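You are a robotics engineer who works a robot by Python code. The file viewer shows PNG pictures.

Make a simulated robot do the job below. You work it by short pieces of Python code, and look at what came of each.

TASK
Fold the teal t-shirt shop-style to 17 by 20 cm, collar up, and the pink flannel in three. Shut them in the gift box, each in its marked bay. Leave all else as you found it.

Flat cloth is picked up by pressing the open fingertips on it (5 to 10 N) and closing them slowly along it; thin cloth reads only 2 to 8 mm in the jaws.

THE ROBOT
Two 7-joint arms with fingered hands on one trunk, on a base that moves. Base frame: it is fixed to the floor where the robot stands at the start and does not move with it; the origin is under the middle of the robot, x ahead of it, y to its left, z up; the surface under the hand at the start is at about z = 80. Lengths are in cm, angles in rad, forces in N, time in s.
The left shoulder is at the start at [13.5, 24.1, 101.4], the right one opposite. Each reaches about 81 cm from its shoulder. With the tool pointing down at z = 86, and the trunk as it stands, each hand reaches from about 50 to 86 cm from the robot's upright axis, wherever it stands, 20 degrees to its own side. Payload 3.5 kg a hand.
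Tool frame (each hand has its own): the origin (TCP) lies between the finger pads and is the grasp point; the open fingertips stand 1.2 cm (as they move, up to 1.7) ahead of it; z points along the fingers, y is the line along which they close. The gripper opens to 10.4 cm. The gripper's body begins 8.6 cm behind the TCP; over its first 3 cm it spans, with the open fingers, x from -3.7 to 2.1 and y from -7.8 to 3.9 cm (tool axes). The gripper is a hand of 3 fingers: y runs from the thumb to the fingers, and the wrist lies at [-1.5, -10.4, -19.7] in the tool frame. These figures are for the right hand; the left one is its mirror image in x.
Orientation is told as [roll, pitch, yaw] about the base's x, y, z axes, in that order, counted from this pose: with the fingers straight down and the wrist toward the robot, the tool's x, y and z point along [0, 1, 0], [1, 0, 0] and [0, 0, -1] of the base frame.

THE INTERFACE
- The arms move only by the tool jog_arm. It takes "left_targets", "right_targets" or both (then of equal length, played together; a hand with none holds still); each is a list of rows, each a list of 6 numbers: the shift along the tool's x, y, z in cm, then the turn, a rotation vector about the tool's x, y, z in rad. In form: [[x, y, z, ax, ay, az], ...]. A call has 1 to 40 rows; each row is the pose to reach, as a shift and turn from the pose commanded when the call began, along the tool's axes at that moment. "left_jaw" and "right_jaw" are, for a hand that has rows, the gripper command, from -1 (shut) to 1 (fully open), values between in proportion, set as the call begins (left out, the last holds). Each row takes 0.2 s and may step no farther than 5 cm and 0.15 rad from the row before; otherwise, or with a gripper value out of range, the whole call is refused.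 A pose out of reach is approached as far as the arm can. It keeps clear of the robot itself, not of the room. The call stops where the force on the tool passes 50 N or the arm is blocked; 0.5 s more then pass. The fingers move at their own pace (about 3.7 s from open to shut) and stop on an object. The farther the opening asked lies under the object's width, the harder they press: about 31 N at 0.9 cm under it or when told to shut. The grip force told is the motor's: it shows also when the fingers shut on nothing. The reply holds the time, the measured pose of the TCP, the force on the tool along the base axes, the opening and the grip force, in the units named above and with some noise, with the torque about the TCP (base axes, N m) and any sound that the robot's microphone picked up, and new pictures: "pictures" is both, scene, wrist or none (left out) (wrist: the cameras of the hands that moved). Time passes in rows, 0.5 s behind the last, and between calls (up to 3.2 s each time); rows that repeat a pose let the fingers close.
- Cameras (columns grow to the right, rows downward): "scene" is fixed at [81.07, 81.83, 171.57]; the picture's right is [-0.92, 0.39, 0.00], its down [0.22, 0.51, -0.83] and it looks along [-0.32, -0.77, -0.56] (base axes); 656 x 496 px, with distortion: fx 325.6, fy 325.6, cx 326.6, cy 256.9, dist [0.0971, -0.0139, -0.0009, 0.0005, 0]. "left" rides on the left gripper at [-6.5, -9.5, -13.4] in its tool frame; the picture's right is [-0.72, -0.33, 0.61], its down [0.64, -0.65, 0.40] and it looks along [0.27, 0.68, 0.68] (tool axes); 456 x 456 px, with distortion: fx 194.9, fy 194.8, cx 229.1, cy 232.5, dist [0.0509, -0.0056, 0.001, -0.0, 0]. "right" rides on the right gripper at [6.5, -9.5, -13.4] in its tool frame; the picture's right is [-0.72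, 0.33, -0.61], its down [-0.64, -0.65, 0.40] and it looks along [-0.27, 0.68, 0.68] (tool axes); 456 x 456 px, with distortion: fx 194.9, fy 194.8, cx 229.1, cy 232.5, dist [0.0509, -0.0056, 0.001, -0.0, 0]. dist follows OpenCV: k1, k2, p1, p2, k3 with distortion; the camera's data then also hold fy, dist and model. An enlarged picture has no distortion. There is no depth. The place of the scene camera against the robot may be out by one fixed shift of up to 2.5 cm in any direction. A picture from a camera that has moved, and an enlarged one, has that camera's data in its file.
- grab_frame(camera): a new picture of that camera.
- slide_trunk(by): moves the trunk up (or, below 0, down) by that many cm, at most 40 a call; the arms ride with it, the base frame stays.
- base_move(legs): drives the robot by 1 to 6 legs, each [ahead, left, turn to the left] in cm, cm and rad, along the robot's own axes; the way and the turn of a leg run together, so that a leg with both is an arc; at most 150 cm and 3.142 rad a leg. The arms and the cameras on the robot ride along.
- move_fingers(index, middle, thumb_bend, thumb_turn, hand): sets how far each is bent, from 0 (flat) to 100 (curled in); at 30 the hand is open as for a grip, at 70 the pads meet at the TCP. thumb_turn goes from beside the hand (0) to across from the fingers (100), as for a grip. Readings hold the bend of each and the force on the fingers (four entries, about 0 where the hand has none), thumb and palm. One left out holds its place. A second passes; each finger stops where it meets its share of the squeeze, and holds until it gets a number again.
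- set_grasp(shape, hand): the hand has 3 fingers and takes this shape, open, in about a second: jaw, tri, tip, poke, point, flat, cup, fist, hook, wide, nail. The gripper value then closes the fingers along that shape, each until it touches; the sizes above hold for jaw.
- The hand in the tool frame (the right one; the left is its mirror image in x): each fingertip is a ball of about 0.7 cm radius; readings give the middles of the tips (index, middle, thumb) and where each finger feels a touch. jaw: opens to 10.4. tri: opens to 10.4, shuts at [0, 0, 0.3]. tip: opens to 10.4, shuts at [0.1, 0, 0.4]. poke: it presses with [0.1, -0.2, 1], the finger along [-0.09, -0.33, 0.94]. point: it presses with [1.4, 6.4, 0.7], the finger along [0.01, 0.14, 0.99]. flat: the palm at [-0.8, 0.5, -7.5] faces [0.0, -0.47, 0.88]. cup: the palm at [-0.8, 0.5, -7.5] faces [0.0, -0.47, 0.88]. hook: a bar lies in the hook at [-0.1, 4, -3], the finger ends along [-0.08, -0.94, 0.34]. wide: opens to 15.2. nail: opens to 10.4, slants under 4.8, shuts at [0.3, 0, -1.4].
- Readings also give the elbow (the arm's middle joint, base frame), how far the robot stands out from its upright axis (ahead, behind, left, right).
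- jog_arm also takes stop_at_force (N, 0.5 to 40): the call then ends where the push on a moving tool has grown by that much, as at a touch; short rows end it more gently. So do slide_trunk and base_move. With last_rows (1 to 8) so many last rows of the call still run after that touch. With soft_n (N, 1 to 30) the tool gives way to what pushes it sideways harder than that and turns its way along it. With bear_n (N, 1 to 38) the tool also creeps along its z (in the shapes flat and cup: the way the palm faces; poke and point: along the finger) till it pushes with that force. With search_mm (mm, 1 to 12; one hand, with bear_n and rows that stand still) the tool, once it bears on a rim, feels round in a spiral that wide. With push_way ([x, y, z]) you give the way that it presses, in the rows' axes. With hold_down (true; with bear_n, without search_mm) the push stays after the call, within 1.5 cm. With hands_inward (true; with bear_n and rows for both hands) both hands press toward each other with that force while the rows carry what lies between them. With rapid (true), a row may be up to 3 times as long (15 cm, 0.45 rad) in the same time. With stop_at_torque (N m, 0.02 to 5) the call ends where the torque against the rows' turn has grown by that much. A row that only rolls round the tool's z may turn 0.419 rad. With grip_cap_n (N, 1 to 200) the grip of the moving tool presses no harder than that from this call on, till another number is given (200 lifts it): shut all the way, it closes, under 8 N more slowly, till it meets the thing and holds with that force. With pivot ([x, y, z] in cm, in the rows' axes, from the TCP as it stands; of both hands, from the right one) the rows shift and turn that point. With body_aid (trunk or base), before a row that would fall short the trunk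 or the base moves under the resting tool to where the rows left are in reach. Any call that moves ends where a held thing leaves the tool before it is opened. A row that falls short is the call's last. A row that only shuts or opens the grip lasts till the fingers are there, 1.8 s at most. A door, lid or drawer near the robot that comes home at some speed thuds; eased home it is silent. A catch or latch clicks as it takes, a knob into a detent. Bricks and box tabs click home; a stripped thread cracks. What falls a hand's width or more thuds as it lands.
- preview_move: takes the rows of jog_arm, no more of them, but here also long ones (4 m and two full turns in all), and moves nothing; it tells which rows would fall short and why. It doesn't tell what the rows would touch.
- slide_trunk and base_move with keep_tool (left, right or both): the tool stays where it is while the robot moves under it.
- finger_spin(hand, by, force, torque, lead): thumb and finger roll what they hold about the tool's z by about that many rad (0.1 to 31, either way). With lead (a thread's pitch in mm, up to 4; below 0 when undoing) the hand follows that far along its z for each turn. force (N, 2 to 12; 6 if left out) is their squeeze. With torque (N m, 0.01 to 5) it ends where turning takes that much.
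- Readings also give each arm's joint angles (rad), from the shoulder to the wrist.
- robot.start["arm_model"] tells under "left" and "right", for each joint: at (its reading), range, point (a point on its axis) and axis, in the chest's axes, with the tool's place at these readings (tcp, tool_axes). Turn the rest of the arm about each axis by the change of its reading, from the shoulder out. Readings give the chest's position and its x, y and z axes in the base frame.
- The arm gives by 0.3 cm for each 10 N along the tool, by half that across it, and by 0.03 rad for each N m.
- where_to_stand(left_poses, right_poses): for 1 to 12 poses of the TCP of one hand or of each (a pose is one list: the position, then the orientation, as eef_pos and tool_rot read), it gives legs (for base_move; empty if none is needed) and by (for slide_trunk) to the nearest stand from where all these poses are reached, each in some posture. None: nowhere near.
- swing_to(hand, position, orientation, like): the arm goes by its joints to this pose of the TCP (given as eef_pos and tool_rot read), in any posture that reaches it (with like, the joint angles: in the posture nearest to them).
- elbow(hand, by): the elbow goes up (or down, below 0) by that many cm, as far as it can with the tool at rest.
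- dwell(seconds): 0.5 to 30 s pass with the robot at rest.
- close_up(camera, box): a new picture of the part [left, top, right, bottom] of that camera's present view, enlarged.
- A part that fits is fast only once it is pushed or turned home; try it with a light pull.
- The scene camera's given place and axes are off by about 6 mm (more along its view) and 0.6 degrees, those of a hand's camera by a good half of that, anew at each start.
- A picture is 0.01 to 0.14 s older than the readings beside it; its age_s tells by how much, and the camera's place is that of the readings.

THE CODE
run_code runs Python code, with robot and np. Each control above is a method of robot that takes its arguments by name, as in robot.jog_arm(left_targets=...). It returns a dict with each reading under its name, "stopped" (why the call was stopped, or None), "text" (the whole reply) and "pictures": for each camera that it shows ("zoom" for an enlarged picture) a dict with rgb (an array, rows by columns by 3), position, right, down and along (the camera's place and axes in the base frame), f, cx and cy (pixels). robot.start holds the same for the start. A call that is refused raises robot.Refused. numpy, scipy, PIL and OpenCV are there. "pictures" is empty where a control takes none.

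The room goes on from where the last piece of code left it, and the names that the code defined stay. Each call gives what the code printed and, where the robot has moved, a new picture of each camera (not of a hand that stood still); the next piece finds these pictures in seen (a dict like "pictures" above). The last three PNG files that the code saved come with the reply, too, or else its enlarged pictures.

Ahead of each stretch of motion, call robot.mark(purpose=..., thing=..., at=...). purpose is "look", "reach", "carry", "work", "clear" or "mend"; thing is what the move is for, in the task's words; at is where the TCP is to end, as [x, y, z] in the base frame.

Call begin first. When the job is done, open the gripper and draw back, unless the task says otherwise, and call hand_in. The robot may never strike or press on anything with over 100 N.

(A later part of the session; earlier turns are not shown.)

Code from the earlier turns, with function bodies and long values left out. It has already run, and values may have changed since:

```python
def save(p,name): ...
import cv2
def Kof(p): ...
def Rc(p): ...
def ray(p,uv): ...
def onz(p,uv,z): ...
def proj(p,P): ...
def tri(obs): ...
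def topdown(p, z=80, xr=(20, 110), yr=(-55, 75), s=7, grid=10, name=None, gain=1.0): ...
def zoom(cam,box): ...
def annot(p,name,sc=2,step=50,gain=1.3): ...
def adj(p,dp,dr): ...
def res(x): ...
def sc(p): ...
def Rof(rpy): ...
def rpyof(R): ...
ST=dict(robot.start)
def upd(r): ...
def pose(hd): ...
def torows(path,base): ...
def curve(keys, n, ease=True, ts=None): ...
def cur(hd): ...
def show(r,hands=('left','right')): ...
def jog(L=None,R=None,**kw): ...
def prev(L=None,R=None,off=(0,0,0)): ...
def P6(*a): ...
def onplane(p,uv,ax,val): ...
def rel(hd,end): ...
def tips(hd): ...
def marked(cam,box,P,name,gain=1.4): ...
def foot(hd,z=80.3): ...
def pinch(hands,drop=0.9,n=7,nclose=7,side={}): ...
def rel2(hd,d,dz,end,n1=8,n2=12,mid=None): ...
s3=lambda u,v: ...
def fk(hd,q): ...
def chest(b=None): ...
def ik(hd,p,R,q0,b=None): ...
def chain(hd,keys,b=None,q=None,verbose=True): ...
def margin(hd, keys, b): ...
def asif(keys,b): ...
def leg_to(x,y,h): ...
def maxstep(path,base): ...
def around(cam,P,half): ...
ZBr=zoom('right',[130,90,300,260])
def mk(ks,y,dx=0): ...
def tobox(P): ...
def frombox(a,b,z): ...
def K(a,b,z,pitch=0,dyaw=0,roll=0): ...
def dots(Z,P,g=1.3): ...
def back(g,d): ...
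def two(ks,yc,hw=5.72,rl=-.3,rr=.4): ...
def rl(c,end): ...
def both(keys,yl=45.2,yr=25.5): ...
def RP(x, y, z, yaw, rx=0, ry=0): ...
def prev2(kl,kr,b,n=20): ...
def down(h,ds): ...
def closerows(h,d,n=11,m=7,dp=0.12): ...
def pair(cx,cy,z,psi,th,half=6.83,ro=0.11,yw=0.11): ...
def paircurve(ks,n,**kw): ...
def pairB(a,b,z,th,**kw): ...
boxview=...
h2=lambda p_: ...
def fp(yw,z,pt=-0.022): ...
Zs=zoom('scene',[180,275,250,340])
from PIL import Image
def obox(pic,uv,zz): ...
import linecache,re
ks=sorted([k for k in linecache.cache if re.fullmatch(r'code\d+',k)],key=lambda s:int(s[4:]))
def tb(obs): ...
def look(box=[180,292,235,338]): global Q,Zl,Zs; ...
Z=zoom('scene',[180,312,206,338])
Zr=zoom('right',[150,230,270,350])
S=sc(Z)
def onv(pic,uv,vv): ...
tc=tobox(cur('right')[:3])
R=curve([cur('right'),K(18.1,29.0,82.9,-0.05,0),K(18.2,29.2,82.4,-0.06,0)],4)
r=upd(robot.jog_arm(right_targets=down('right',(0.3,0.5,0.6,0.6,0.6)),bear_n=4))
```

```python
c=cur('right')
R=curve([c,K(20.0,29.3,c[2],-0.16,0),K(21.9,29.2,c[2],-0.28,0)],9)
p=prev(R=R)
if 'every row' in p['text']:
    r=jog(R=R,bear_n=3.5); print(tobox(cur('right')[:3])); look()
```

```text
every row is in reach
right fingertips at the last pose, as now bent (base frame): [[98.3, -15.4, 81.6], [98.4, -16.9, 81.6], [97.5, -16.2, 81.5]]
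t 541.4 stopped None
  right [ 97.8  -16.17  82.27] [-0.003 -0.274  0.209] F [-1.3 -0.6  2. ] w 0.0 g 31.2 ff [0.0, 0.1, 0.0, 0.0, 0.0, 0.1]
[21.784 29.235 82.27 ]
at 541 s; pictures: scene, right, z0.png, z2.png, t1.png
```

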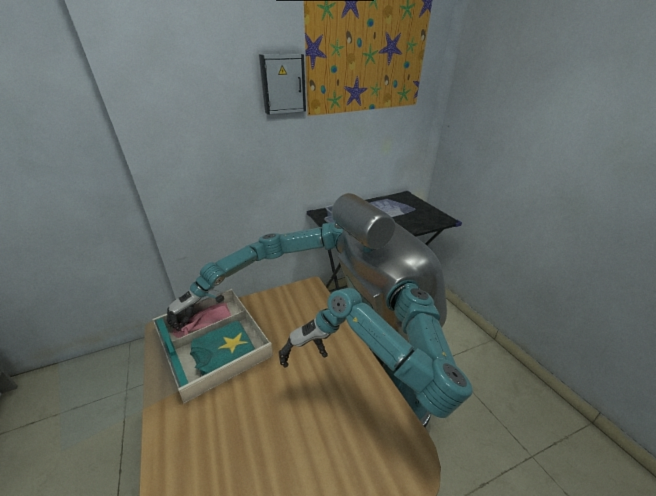

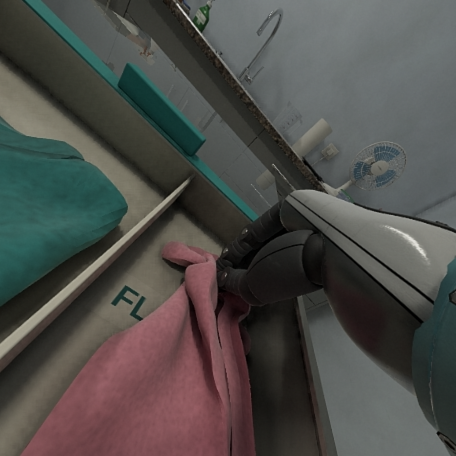

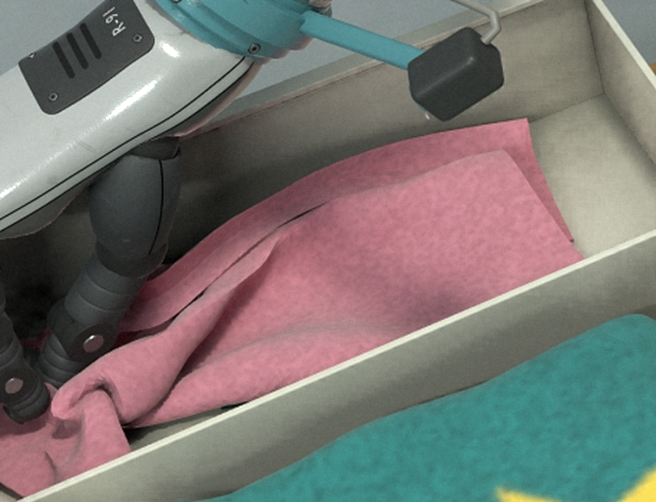

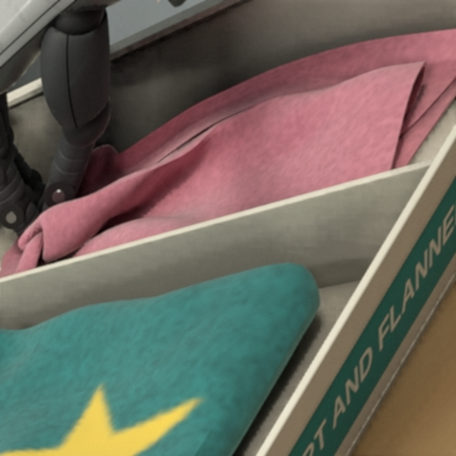

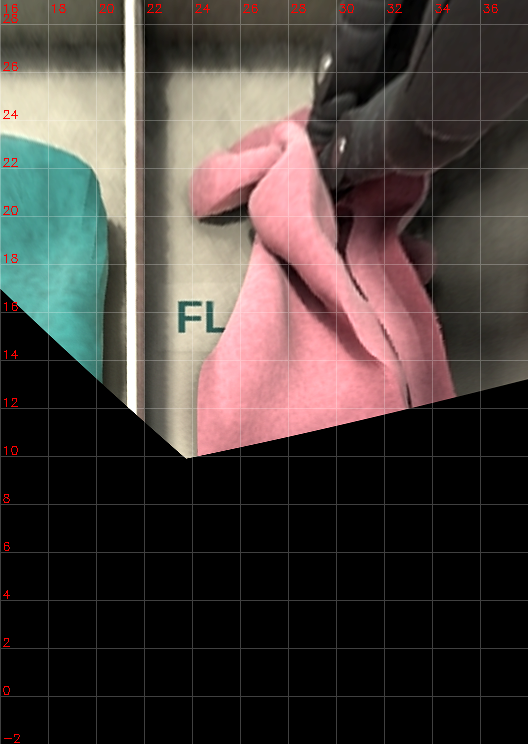

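```python
robot.mark(purpose='clear',thing='pink flannel',at=[float(x) for x in frombox(17,28.3,90)])
c=cur('right')
R=curve([c,K(21.3,28.9,82.7,-0.2,0),K(20.3,28.7,82.9,-0.08,0),K(20.0,28.6,83.2,-0.05,0)],6,ease=False)+curve([K(20.0,28.6,83.2,-0.05,0),K(19.5,28.5,86,-0.05,0),K(19.0,28.5,90,-0.03,0)],6)
p=prev(R=R)
if 'every row' in p['text']:
    r=jog(R=R,right_jaw=-0.42); print(tobox(cur('right')[:3])); look([172,292,232,342])
```

```text
every row is in reach
right fingertips at the last pose, as now bent (base frame): [[95.2, -15.3, 89.5], [95.4, -16.8, 89.5], [94.4, -16.1, 89.5]]
t 544.2 stopped None
  right [ 94.96 -15.95  89.86] [ 0.004 -0.03   0.215] F [ 0.2  0.5 -0.5] w 3.08 g 0.1 ff [0.1, 0.0, 0.1, 0.0, 0.1, 0.1]
[19.053 28.427 89.86 ]
at 544 s; pictures: scene, right, z0.png, z2.png, t1.png
```

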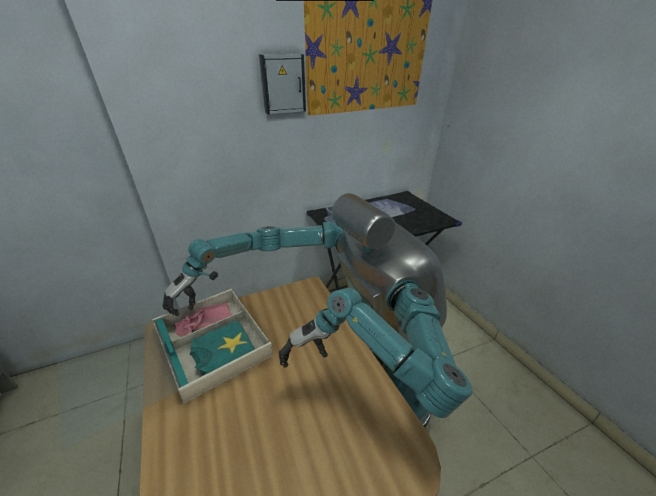

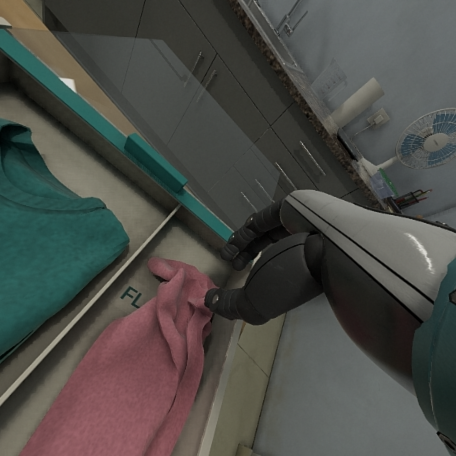

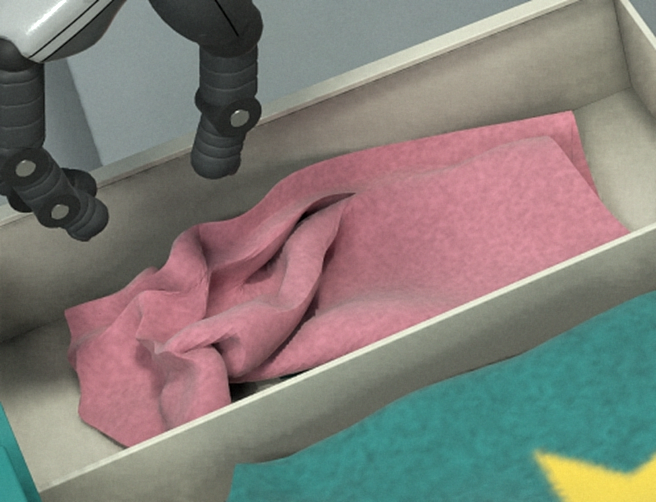

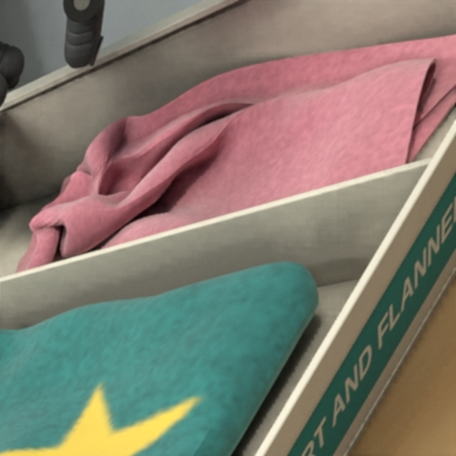

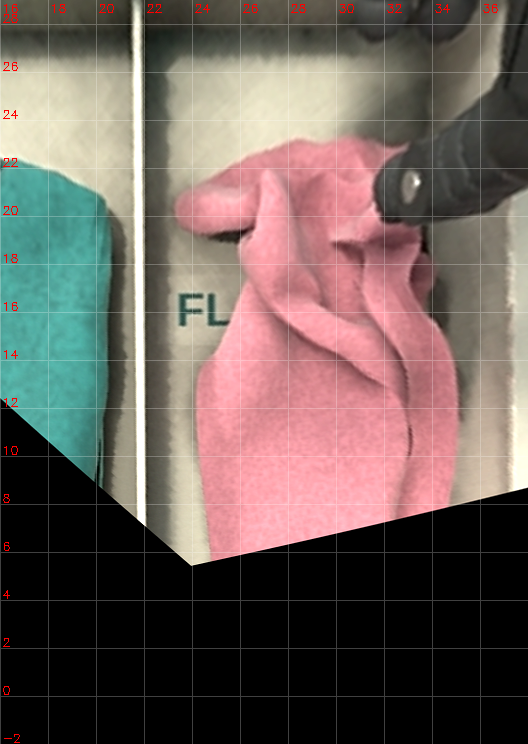

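```python
Z=zoom('scene',[172,302,210,338]); Image.fromarray(np.clip(Z['rgb']*1.5,0,255).astype(np.uint8)).resize((984,753),Image.BICUBIC).save('z0.png')
Zr=zoom('right',[110,240,240,370]); Image.fromarray(np.clip(Zr['rgb']*1.8,0,255).astype(np.uint8)).resize((900,900),Image.BICUBIC).save('z1.png')
Zl=zoom('left',[300,15,390,85]); Image.fromarray(np.clip(Zl['rgb']*1.4,0,255).astype(np.uint8)).resize((900,900),Image.BICUBIC).save('z2.png')
```

```text
at 544 s; pictures: z0.png, z1.png, z2.png
```

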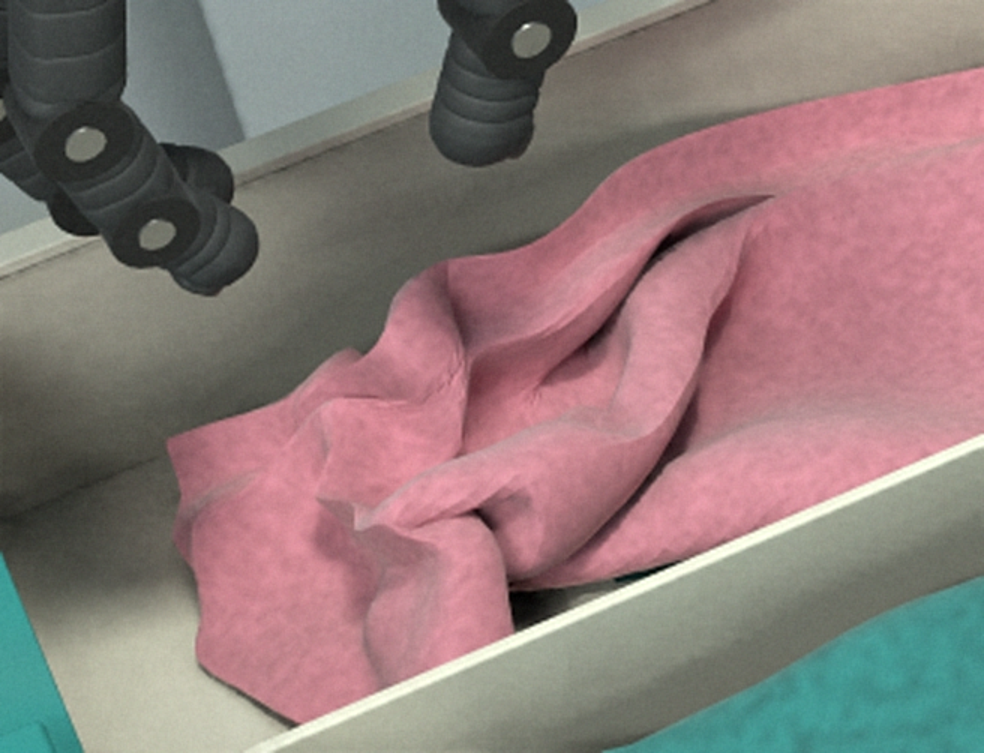

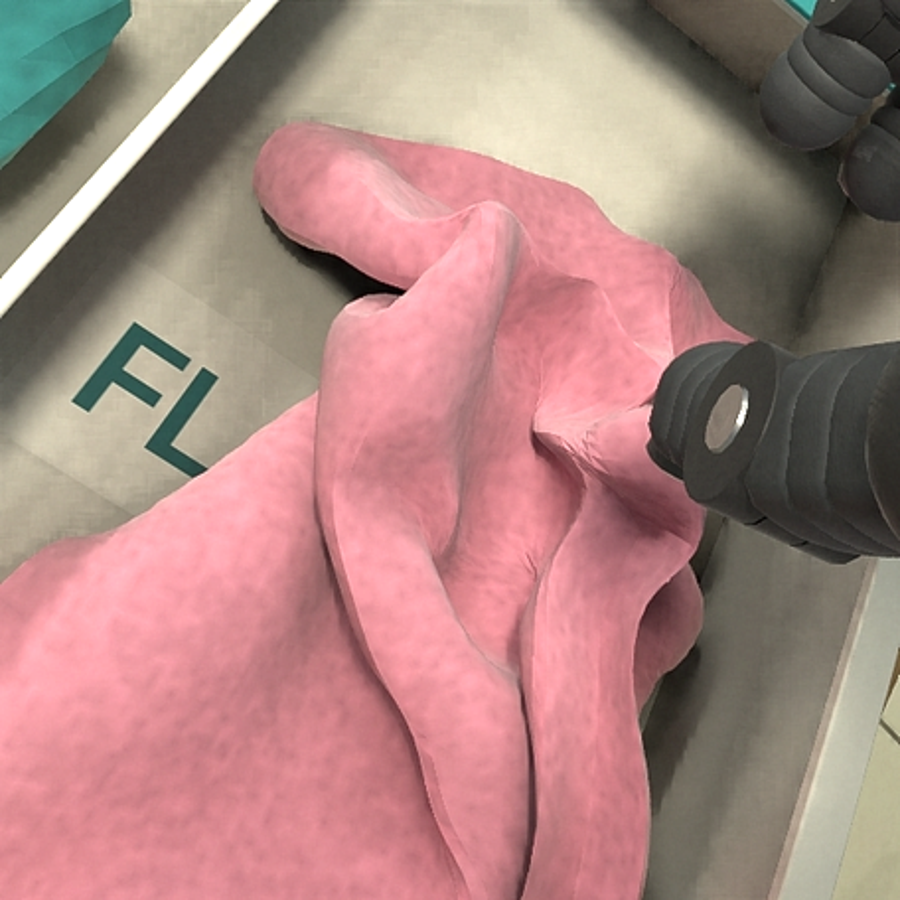

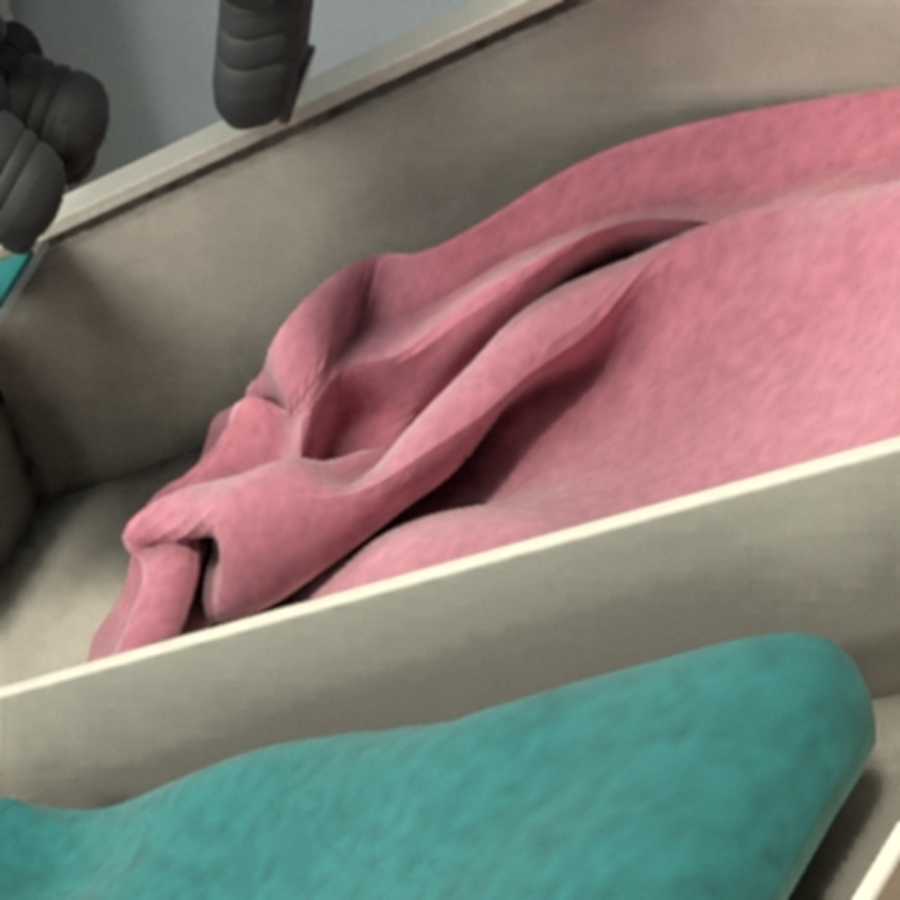

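```python
Z=zoom('scene',[208,296,240,326]); S=sc(Z); Image.fromarray(np.clip(Z['rgb']*1.5,0,255).astype(np.uint8)).save('z0.png')
Zl=zoom('left',[385,0,450,65]); Image.fromarray(np.clip(Zl['rgb']*1.4,0,255).astype(np.uint8)).save('z2.png')
boxview(S,80.8,'t1.png',1.5,(-2,29),(16,38),24)
for keyset in ([K(7,28.3,82,0.0),K(12,28,95,-0.1),K(20,27.8,104,-0.2),K(24.5,27.8,104,-0.3)],):
    prev(R=curve([cur('right')]+keyset,30))
```

```text
every row is in reach
right fingertips at the last pose, as now bent (base frame): [[102.2, -13.1, 104.3], [102.5, -14.7, 104.3], [98.1, -14.6, 103.0]]
at 544 s; pictures: scene, z0.png, z2.png, t1.png
```

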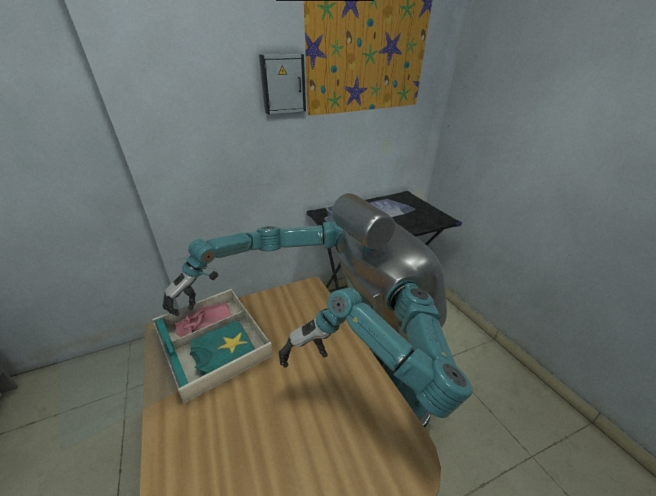

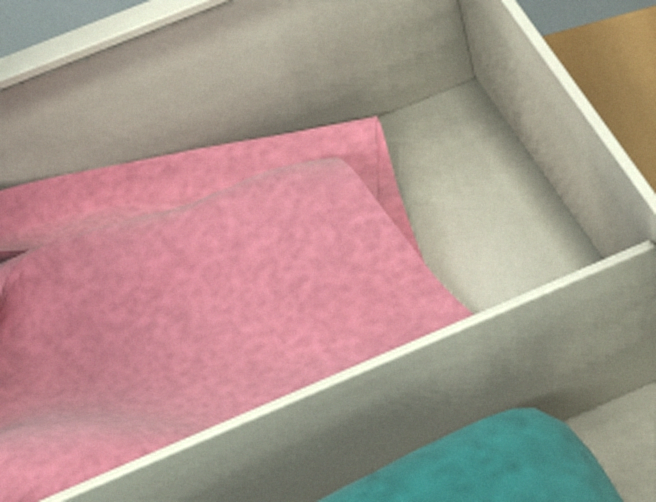

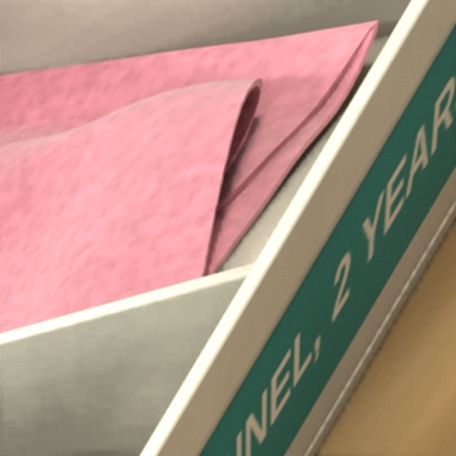

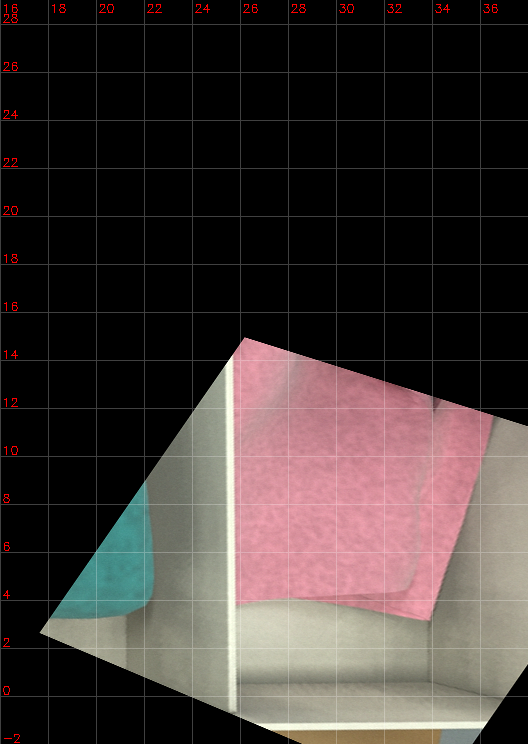

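```python
robot.mark(purpose='mend',thing='pink flannel',at=[float(x) for x in frombox(7.6,28.4,82.2)])
R=curve([cur('right'),K(11,28.4,87.8,0,0),K(7.8,28.4,84.8,0,0),K(7.6,28.4,83.2,0,0)],10)
p=prev(R=R)
if 'every row' in p['text']:
    r=jog(R=R,right_jaw=-0.2); print([np.round(tobox(t),1) for t in tips('right')])
    Z=around('right',frombox(6,28.4,81),110)
    im=np.clip(Z['rgb']*1.6,0,255).astype(np.uint8).copy()
    for a_,b_ in proj(Z,foot('right',80.8)): cv2.circle(im,(int(a_),int(b_)),3,(255,0,0),-1)
    Image.fromarray(im).resize((800,800),Image.BICUBIC).save('z1.png')
    boxview(Z,80.8,'t1.png',1.7,(-2,16),(20,36),36)
    Zs=zoom('scene',[200,292,240,328]); Image.fromarray(np.clip(Zs['rgb']*1.5,0,255).astype(np.uint8)).save('z0.png')
```

```text
every row is in reach
right fingertips at the last pose, as now bent (base frame): [[85.8, -17.3, 82.8], [86.1, -18.8, 82.8], [81.5, -18.8, 82.9]]
t 546.6 stopped None
  right [ 83.76 -18.39  83.2 ] [-0.004 -0.003  0.206] F [-0.2 -0.1 -0.1] w 4.17 g 0.0 ff [0.0, 0.0, 0.0, 0.0, 0.0, 0.0]
[array([10.3, 27.9, 82.9]), array([10.4, 29.6, 82.8]), array([ 4.7, 28.5, 82.9])]
at 547 s; pictures: scene, right, z1.png, t1.png, z0.png
```

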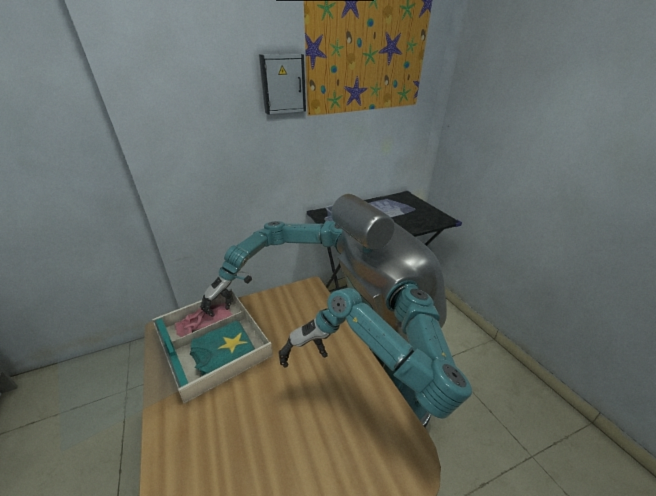

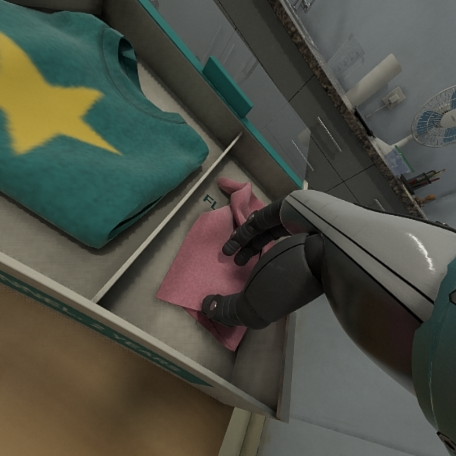

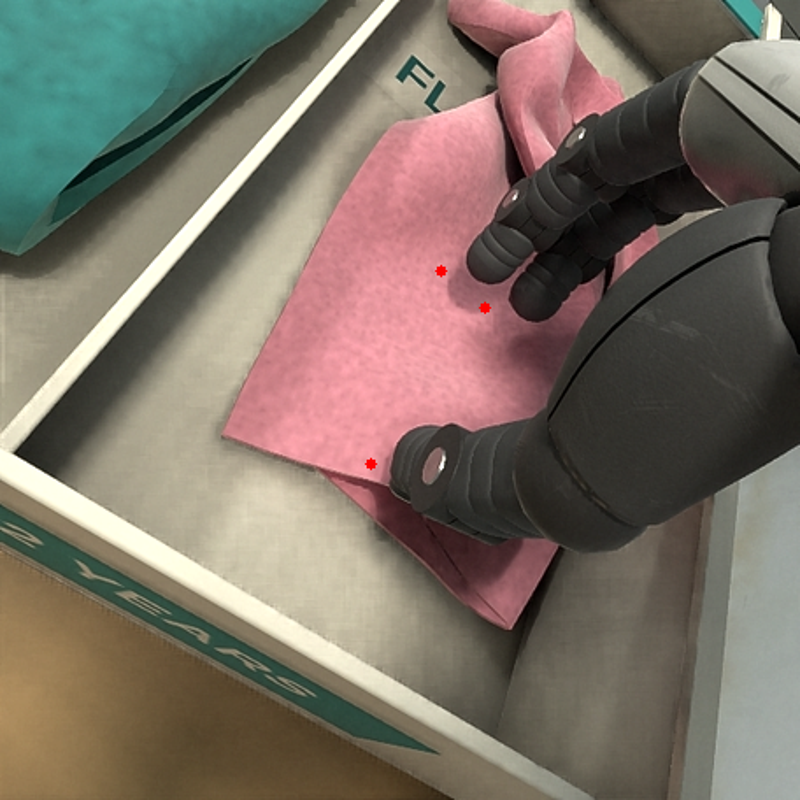

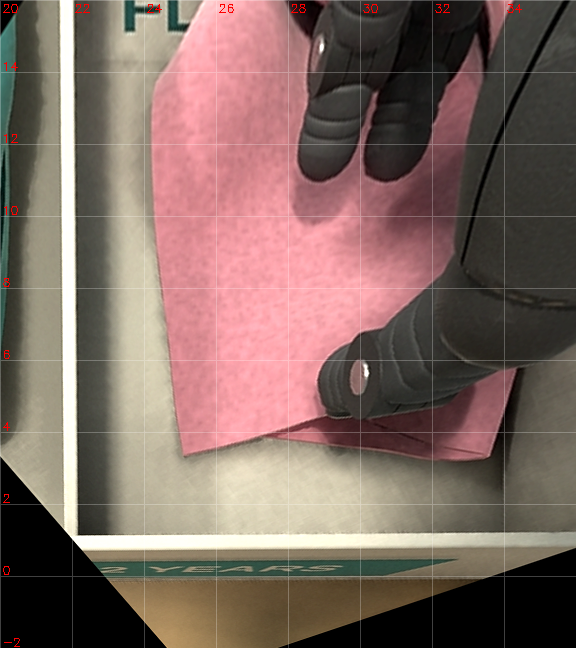

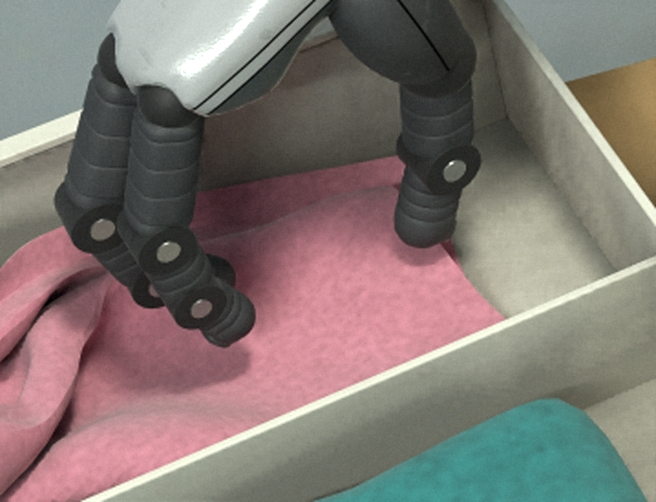

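```python
print(robot.start['pictures'].keys())
P0=robot.start['pictures']['scene']
a=topdown(sc(P0),z=80.15,xr=(36,76),yr=(-28,12),s=15,grid=5,gain=1.4)
b=topdown(ZBr,z=80.15,xr=(36,76),yr=(-28,12),s=15,grid=5,gain=1.3) if False else topdown(robot.start['pictures']['right'],z=80.15,xr=(36,76),yr=(-28,12),s=15,grid=5,gain=1.3)
Image.fromarray(np.hstack([a,b])).save('td.png')
Zr=zoom('right',[150,280,250,360]); Image.fromarray(np.clip(Zr['rgb']*2.0,0,255).astype(np.uint8)).resize((900,900),Image.BICUBIC).save('z1.png')
Zl=zoom('left',[405,0,445,45]); Image.fromarray(np.clip(Zl['rgb']*1.4,0,255).astype(np.uint8)).resize((800,800),Image.BICUBIC).save('z2.png')
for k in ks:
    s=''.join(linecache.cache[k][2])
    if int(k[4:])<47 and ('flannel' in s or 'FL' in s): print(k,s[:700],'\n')
```

```text
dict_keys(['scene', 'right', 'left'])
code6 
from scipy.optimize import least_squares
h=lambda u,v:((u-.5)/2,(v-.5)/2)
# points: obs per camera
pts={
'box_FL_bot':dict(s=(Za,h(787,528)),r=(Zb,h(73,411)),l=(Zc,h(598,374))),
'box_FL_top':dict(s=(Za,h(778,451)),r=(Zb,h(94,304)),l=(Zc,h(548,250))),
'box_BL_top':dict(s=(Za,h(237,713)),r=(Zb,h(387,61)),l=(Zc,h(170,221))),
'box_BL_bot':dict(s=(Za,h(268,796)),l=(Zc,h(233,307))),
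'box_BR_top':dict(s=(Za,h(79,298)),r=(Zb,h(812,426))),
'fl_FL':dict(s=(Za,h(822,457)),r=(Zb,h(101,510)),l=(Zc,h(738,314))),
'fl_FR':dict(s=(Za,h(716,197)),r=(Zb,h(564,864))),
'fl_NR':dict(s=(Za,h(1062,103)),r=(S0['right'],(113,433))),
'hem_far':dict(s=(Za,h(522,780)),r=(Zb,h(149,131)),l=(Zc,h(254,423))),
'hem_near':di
at 547 s; pictures: td.png, z1.png, z2.png
```

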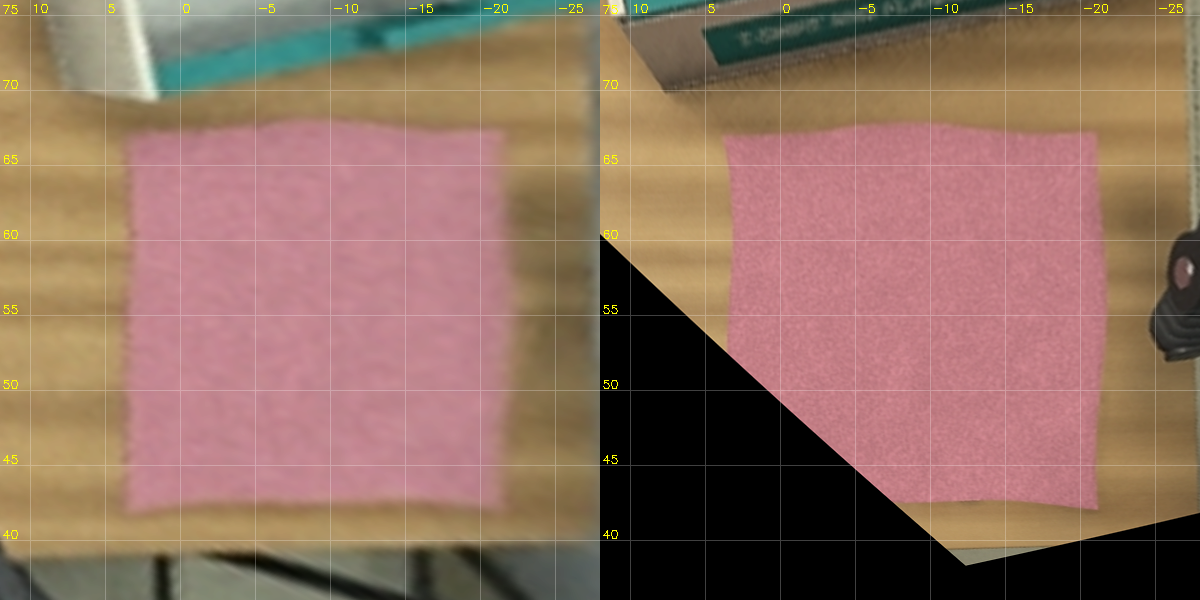

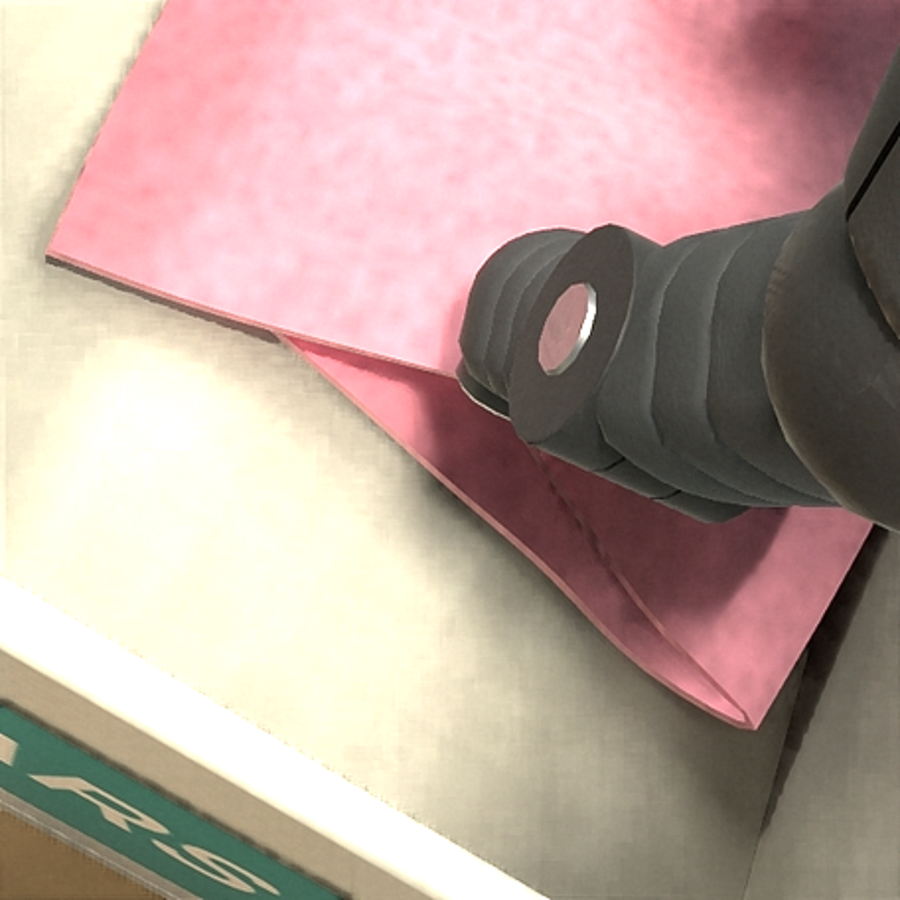

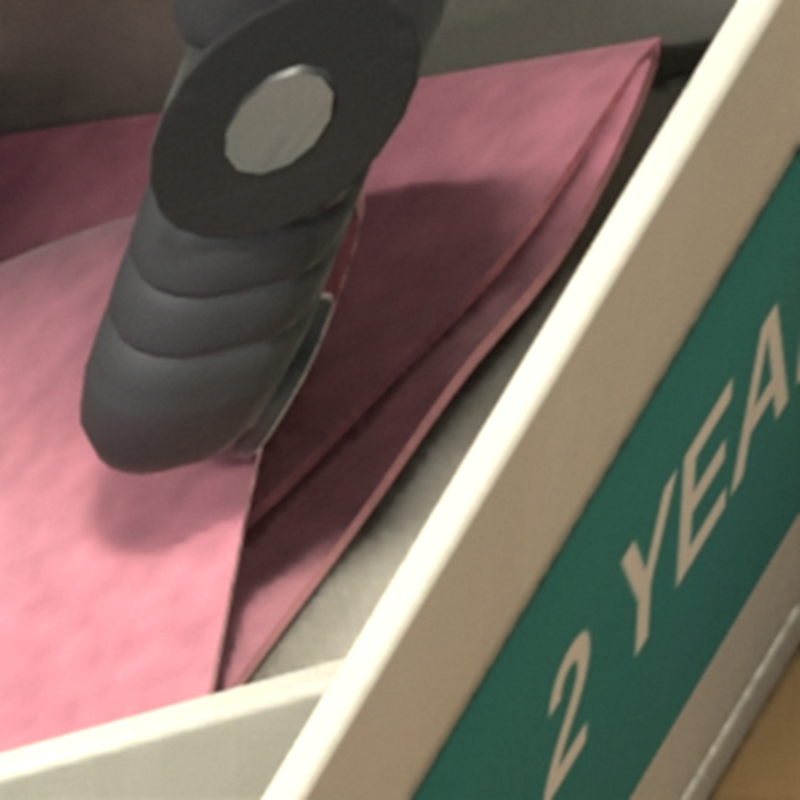

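```python
Sx=robot.grab_frame(camera='scene')['pictures']['scene']; S=sc(Sx)
Image.fromarray(np.clip(Sx['rgb']*1.8,0,255).astype(np.uint8)).resize((1312,992),Image.BICUBIC).save('z0.png')
print(ST['stands out'],ST['robot x, y, heading'],ST['chest position'],ST['trunk travel left (down, up)'])
a=topdown(S,z=0,xr=(-100,240),yr=(-200,80),s=3,grid=20,gain=1.8,name='t1.png')
Zq=robot.grab_frame(camera='right')['pictures']['right']
```

```text
[74.0, 24.0, 57.0, 50.0] [16.25, -0.37, 0.031] [27.65, 0.42, 102.13] [-11.6, 63.8]
at 547 s; pictures: z0.png, t1.png
```

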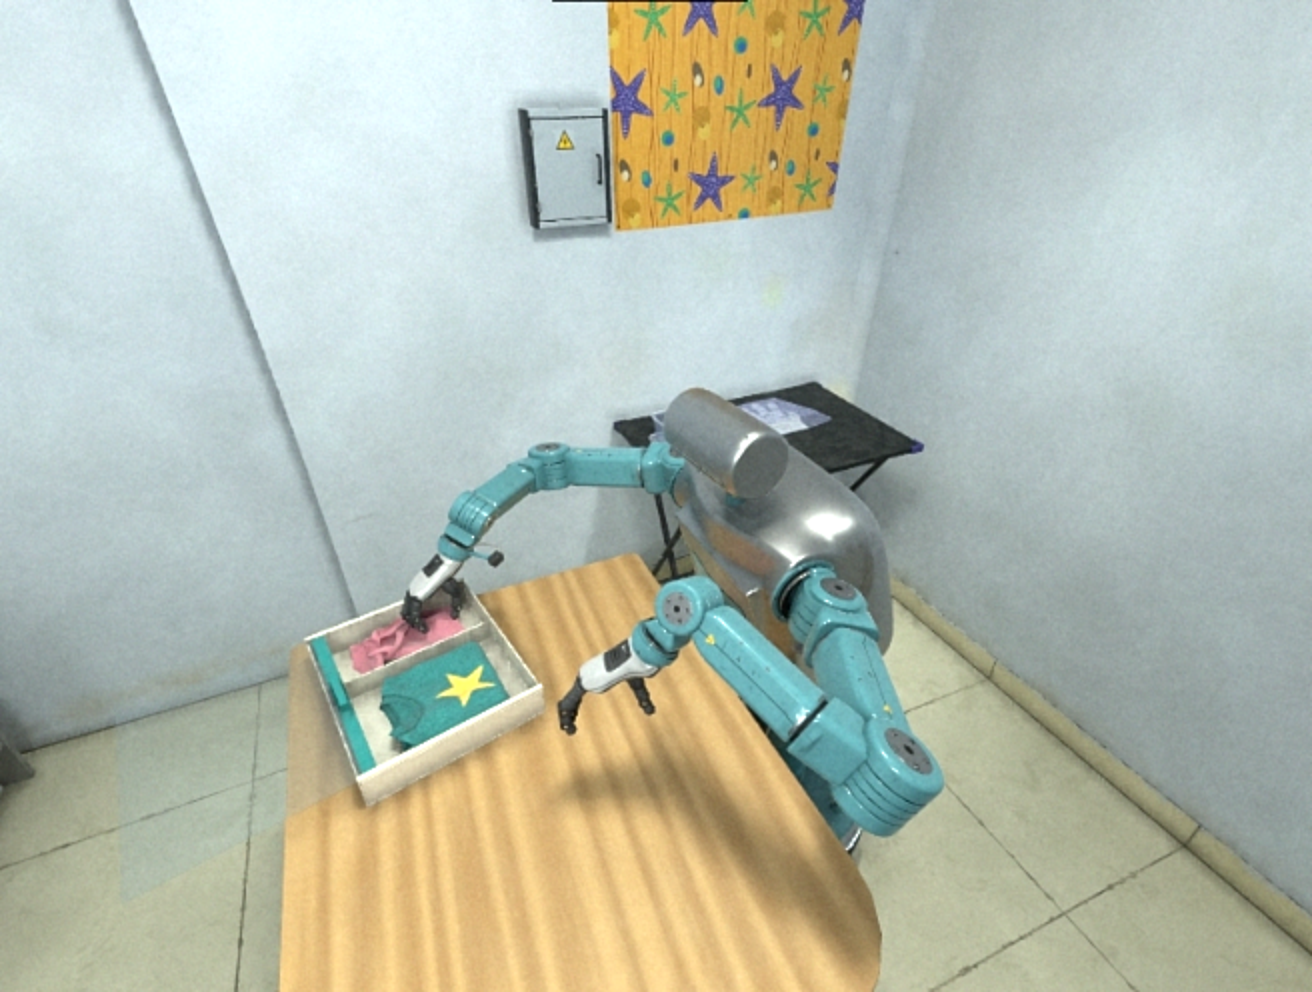

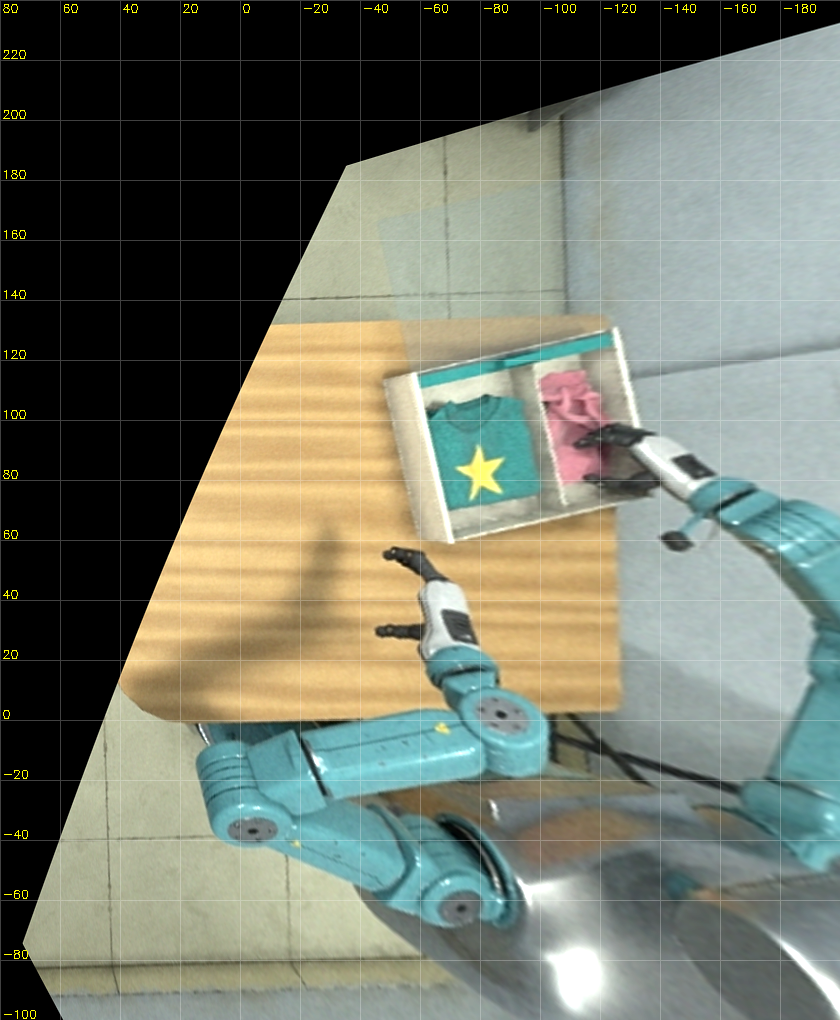

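```python
Zb_=zoom('scene',[290,170,480,320]); Image.fromarray(np.clip(Zb_['rgb']*2,0,255).astype(np.uint8)).resize((984,753),Image.BICUBIC).save('z0.png')
for zz in (55,60,65,70,75):
    print(zz,np.round(onz(S,[(307,212.5),(409,191.5),(461,223.5),(417,236),(320,224)],zz)[:,:2],0).tolist())
print(np.round(onz(S,[(20,377),(143,338),(178,308),(447,290),(600,424)],0),0))
print(robot.start['text'][:3000])
```

```text
55 [[6.0, -139.0], [-91.0, -143.0], [-91.0, -77.0], [-52.0, -75.0], [4.0, -117.0]]
60 [[9.0, -130.0], [-84.0, -133.0], [-84.0, -70.0], [-46.0, -68.0], [7.0, -109.0]]
65 [[13.0, -120.0], [-76.0, -123.0], [-76.0, -63.0], [-40.0, -61.0], [10.0, -100.0]]
70 [[16.0, -110.0], [-69.0, -113.0], [-69.0, -56.0], [-34.0, -54.0], [14.0, -91.0]]
75 [[19.0, -101.0], [-62.0, -104.0], [-61.0, -49.0], [-29.0, -47.0], [17.0, -83.0]]
[[ 197. -104.   -0.]
 [ 136. -108.    0.]
 [ 114. -130.    0.]
 [ -86.  -69.    0.]
 [ -85.   45.    0.]]
t: 0.0
left_eef_pos: [43.65, 29.57, 98.0]
left_tool_rot: [0.0, 0.002, 0.0]
left_ft_force: [0.0, 0.0, 0.0]
left_ft_torque: [0.0, 0.0, 0.0]
left_width: 10.36
left_grasp_force: 0.0
left_shape: jaw
left_bend: [30.0, 30.0, 30.0, 97.0]
left_finger forces: [0.1, 0.1, 0.1, 0.1, 0.1, 0.0]
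left_fingertips: [[-0.57, 5.76, 0.32], [1.11, 5.9, 0.38], [0.05, -5.94, 0.22]]
left_joint angles: [1.751, 1.276, -0.648, 2.395, 1.539, -1.827, 1.014]
left_elbow: [24.1, 52.4, 102.2]
right_eef_pos: [54.89, -15.56, 102.33]
right_tool_rot: [0.0, 0.0, 0.002]
right_ft_force: [0.0, 0.0, 0.0]
right_ft_torque: [0.0, 0.0, 0.0]
right_width: 10.36
right_grasp_force: 0.1
right_shape: jaw
right_bend: [30.0, 30.0, 30.0, 97.0]
right_finger forces: [0.1, 0.1, 0.0, 0.1, 0.1, 0.0]
right_fingertips: [[0.56, 5.78, 0.3], [-1.08, 5.88, 0.42], [-0.01, -5.9, 0.2]]
right_joint angles: [2.313, 0.714, -1.356, 1.927, 1.429, -1.688, 1.183]
right_elbow: [35.7, -41.7, 111.9]
trunk travel left (down, up): [-11.5, 63.9]
robot x, y, heading: [-0.17, 0.07, -0.001]
stands out: [62.0, 24.0, 60.0, 48.0]
chest position: [11.57, 0.0, 102.05]
chest axes: [[0.947, 0.0, -0.3212], [0.0, 1.0, 0.0], [0.3212, 0.0, 0.947]]
at 547 s; pictures: z0.png
```

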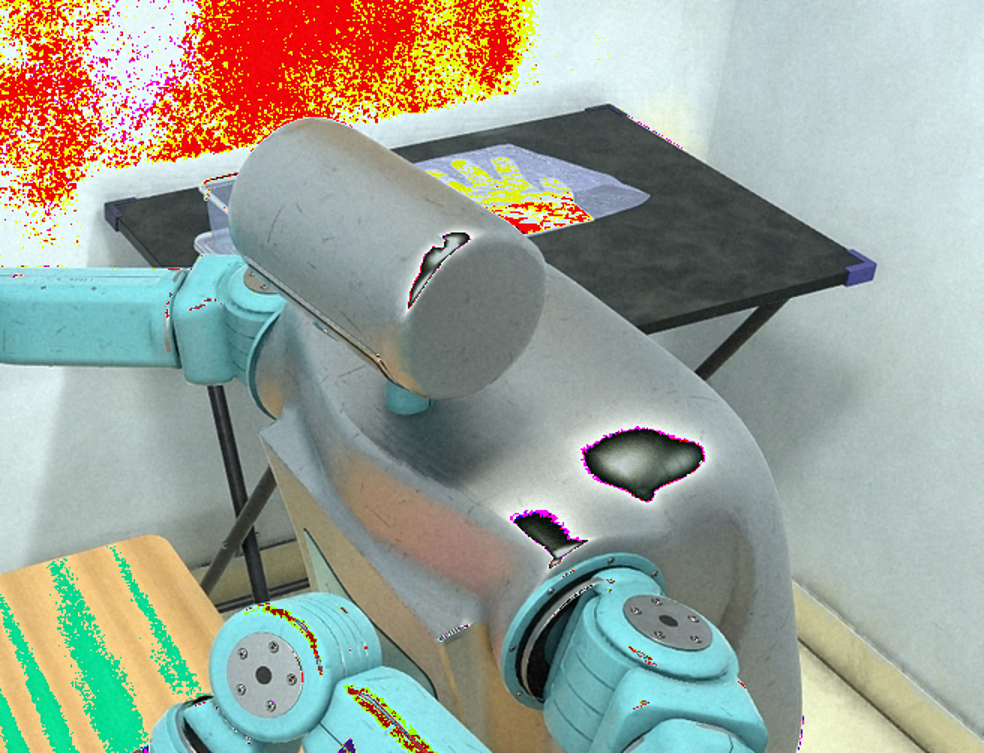

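```python
for k in ks:
    s=''.join(linecache.cache[k][2])
    for nm in ('def margin','def asif','def RP','def leg_to','def prev','def pinch','def jog','def foot','def fk','def ik'):
        if nm in s:
            i=s.index(nm); j=s.find('\ndef ',i+5); 
            blk=s[i:j if j>0 else None]
            lines=blk.split('\n'); out=[lines[0]]
            for l in lines[1:]:
                if l.startswith(' ') : out.append(l)
                else: break
            print('#',k); print('\n'.join(out))
```

```text
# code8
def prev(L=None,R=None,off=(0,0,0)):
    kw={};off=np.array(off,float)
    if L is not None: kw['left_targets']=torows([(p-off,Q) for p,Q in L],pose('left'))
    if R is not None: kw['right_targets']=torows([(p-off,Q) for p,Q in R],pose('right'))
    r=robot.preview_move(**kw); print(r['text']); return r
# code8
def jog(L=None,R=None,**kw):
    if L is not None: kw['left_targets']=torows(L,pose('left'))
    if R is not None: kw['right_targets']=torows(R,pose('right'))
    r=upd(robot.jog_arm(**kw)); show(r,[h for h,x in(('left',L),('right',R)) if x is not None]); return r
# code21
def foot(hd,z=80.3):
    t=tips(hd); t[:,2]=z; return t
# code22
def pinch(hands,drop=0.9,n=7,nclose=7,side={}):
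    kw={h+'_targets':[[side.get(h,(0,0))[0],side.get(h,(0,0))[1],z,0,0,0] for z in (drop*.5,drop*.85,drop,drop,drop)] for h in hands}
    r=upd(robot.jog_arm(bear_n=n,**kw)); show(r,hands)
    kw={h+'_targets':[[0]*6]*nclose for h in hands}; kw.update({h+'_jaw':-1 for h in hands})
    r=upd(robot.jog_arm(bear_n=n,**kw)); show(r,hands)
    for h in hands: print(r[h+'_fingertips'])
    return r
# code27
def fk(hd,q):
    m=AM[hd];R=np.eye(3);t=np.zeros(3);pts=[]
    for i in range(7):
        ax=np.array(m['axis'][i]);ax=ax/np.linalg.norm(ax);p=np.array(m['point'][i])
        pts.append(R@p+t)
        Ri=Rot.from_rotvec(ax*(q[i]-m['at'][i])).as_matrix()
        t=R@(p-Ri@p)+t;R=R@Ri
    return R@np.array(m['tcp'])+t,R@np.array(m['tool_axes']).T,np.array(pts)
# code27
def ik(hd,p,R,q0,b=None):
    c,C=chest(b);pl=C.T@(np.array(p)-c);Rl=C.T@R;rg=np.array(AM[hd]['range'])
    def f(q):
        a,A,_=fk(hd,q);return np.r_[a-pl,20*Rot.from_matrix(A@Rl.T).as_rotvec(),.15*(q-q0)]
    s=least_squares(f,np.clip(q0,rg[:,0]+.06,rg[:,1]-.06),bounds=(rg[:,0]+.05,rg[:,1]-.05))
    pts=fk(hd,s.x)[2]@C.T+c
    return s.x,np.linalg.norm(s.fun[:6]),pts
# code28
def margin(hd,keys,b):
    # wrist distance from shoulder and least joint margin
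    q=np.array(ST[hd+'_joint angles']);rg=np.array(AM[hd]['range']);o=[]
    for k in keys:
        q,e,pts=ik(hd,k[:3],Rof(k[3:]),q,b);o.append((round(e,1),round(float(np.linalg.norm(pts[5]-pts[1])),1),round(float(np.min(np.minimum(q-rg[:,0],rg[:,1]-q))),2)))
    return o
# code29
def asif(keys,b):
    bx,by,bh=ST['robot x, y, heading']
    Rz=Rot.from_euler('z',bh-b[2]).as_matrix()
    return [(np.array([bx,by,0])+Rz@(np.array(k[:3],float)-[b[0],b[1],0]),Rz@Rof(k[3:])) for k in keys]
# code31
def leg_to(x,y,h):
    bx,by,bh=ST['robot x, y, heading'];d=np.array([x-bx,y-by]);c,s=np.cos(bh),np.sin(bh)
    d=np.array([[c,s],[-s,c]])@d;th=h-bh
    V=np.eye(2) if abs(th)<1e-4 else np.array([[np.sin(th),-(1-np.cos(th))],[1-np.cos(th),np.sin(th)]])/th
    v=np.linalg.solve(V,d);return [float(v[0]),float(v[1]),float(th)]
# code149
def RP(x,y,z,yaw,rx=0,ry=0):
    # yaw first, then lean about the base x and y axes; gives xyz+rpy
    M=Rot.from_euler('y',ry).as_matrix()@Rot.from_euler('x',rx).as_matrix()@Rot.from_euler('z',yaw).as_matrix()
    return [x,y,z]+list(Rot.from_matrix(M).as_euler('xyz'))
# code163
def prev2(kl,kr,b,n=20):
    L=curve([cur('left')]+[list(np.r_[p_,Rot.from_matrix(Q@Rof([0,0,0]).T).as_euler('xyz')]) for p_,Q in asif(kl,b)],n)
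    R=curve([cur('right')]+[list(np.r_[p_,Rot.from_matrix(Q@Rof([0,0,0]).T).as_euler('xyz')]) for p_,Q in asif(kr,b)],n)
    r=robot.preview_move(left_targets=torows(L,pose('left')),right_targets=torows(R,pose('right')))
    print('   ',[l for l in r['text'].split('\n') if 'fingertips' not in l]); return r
at 547 s; pictures: none, as the robot has not moved
```

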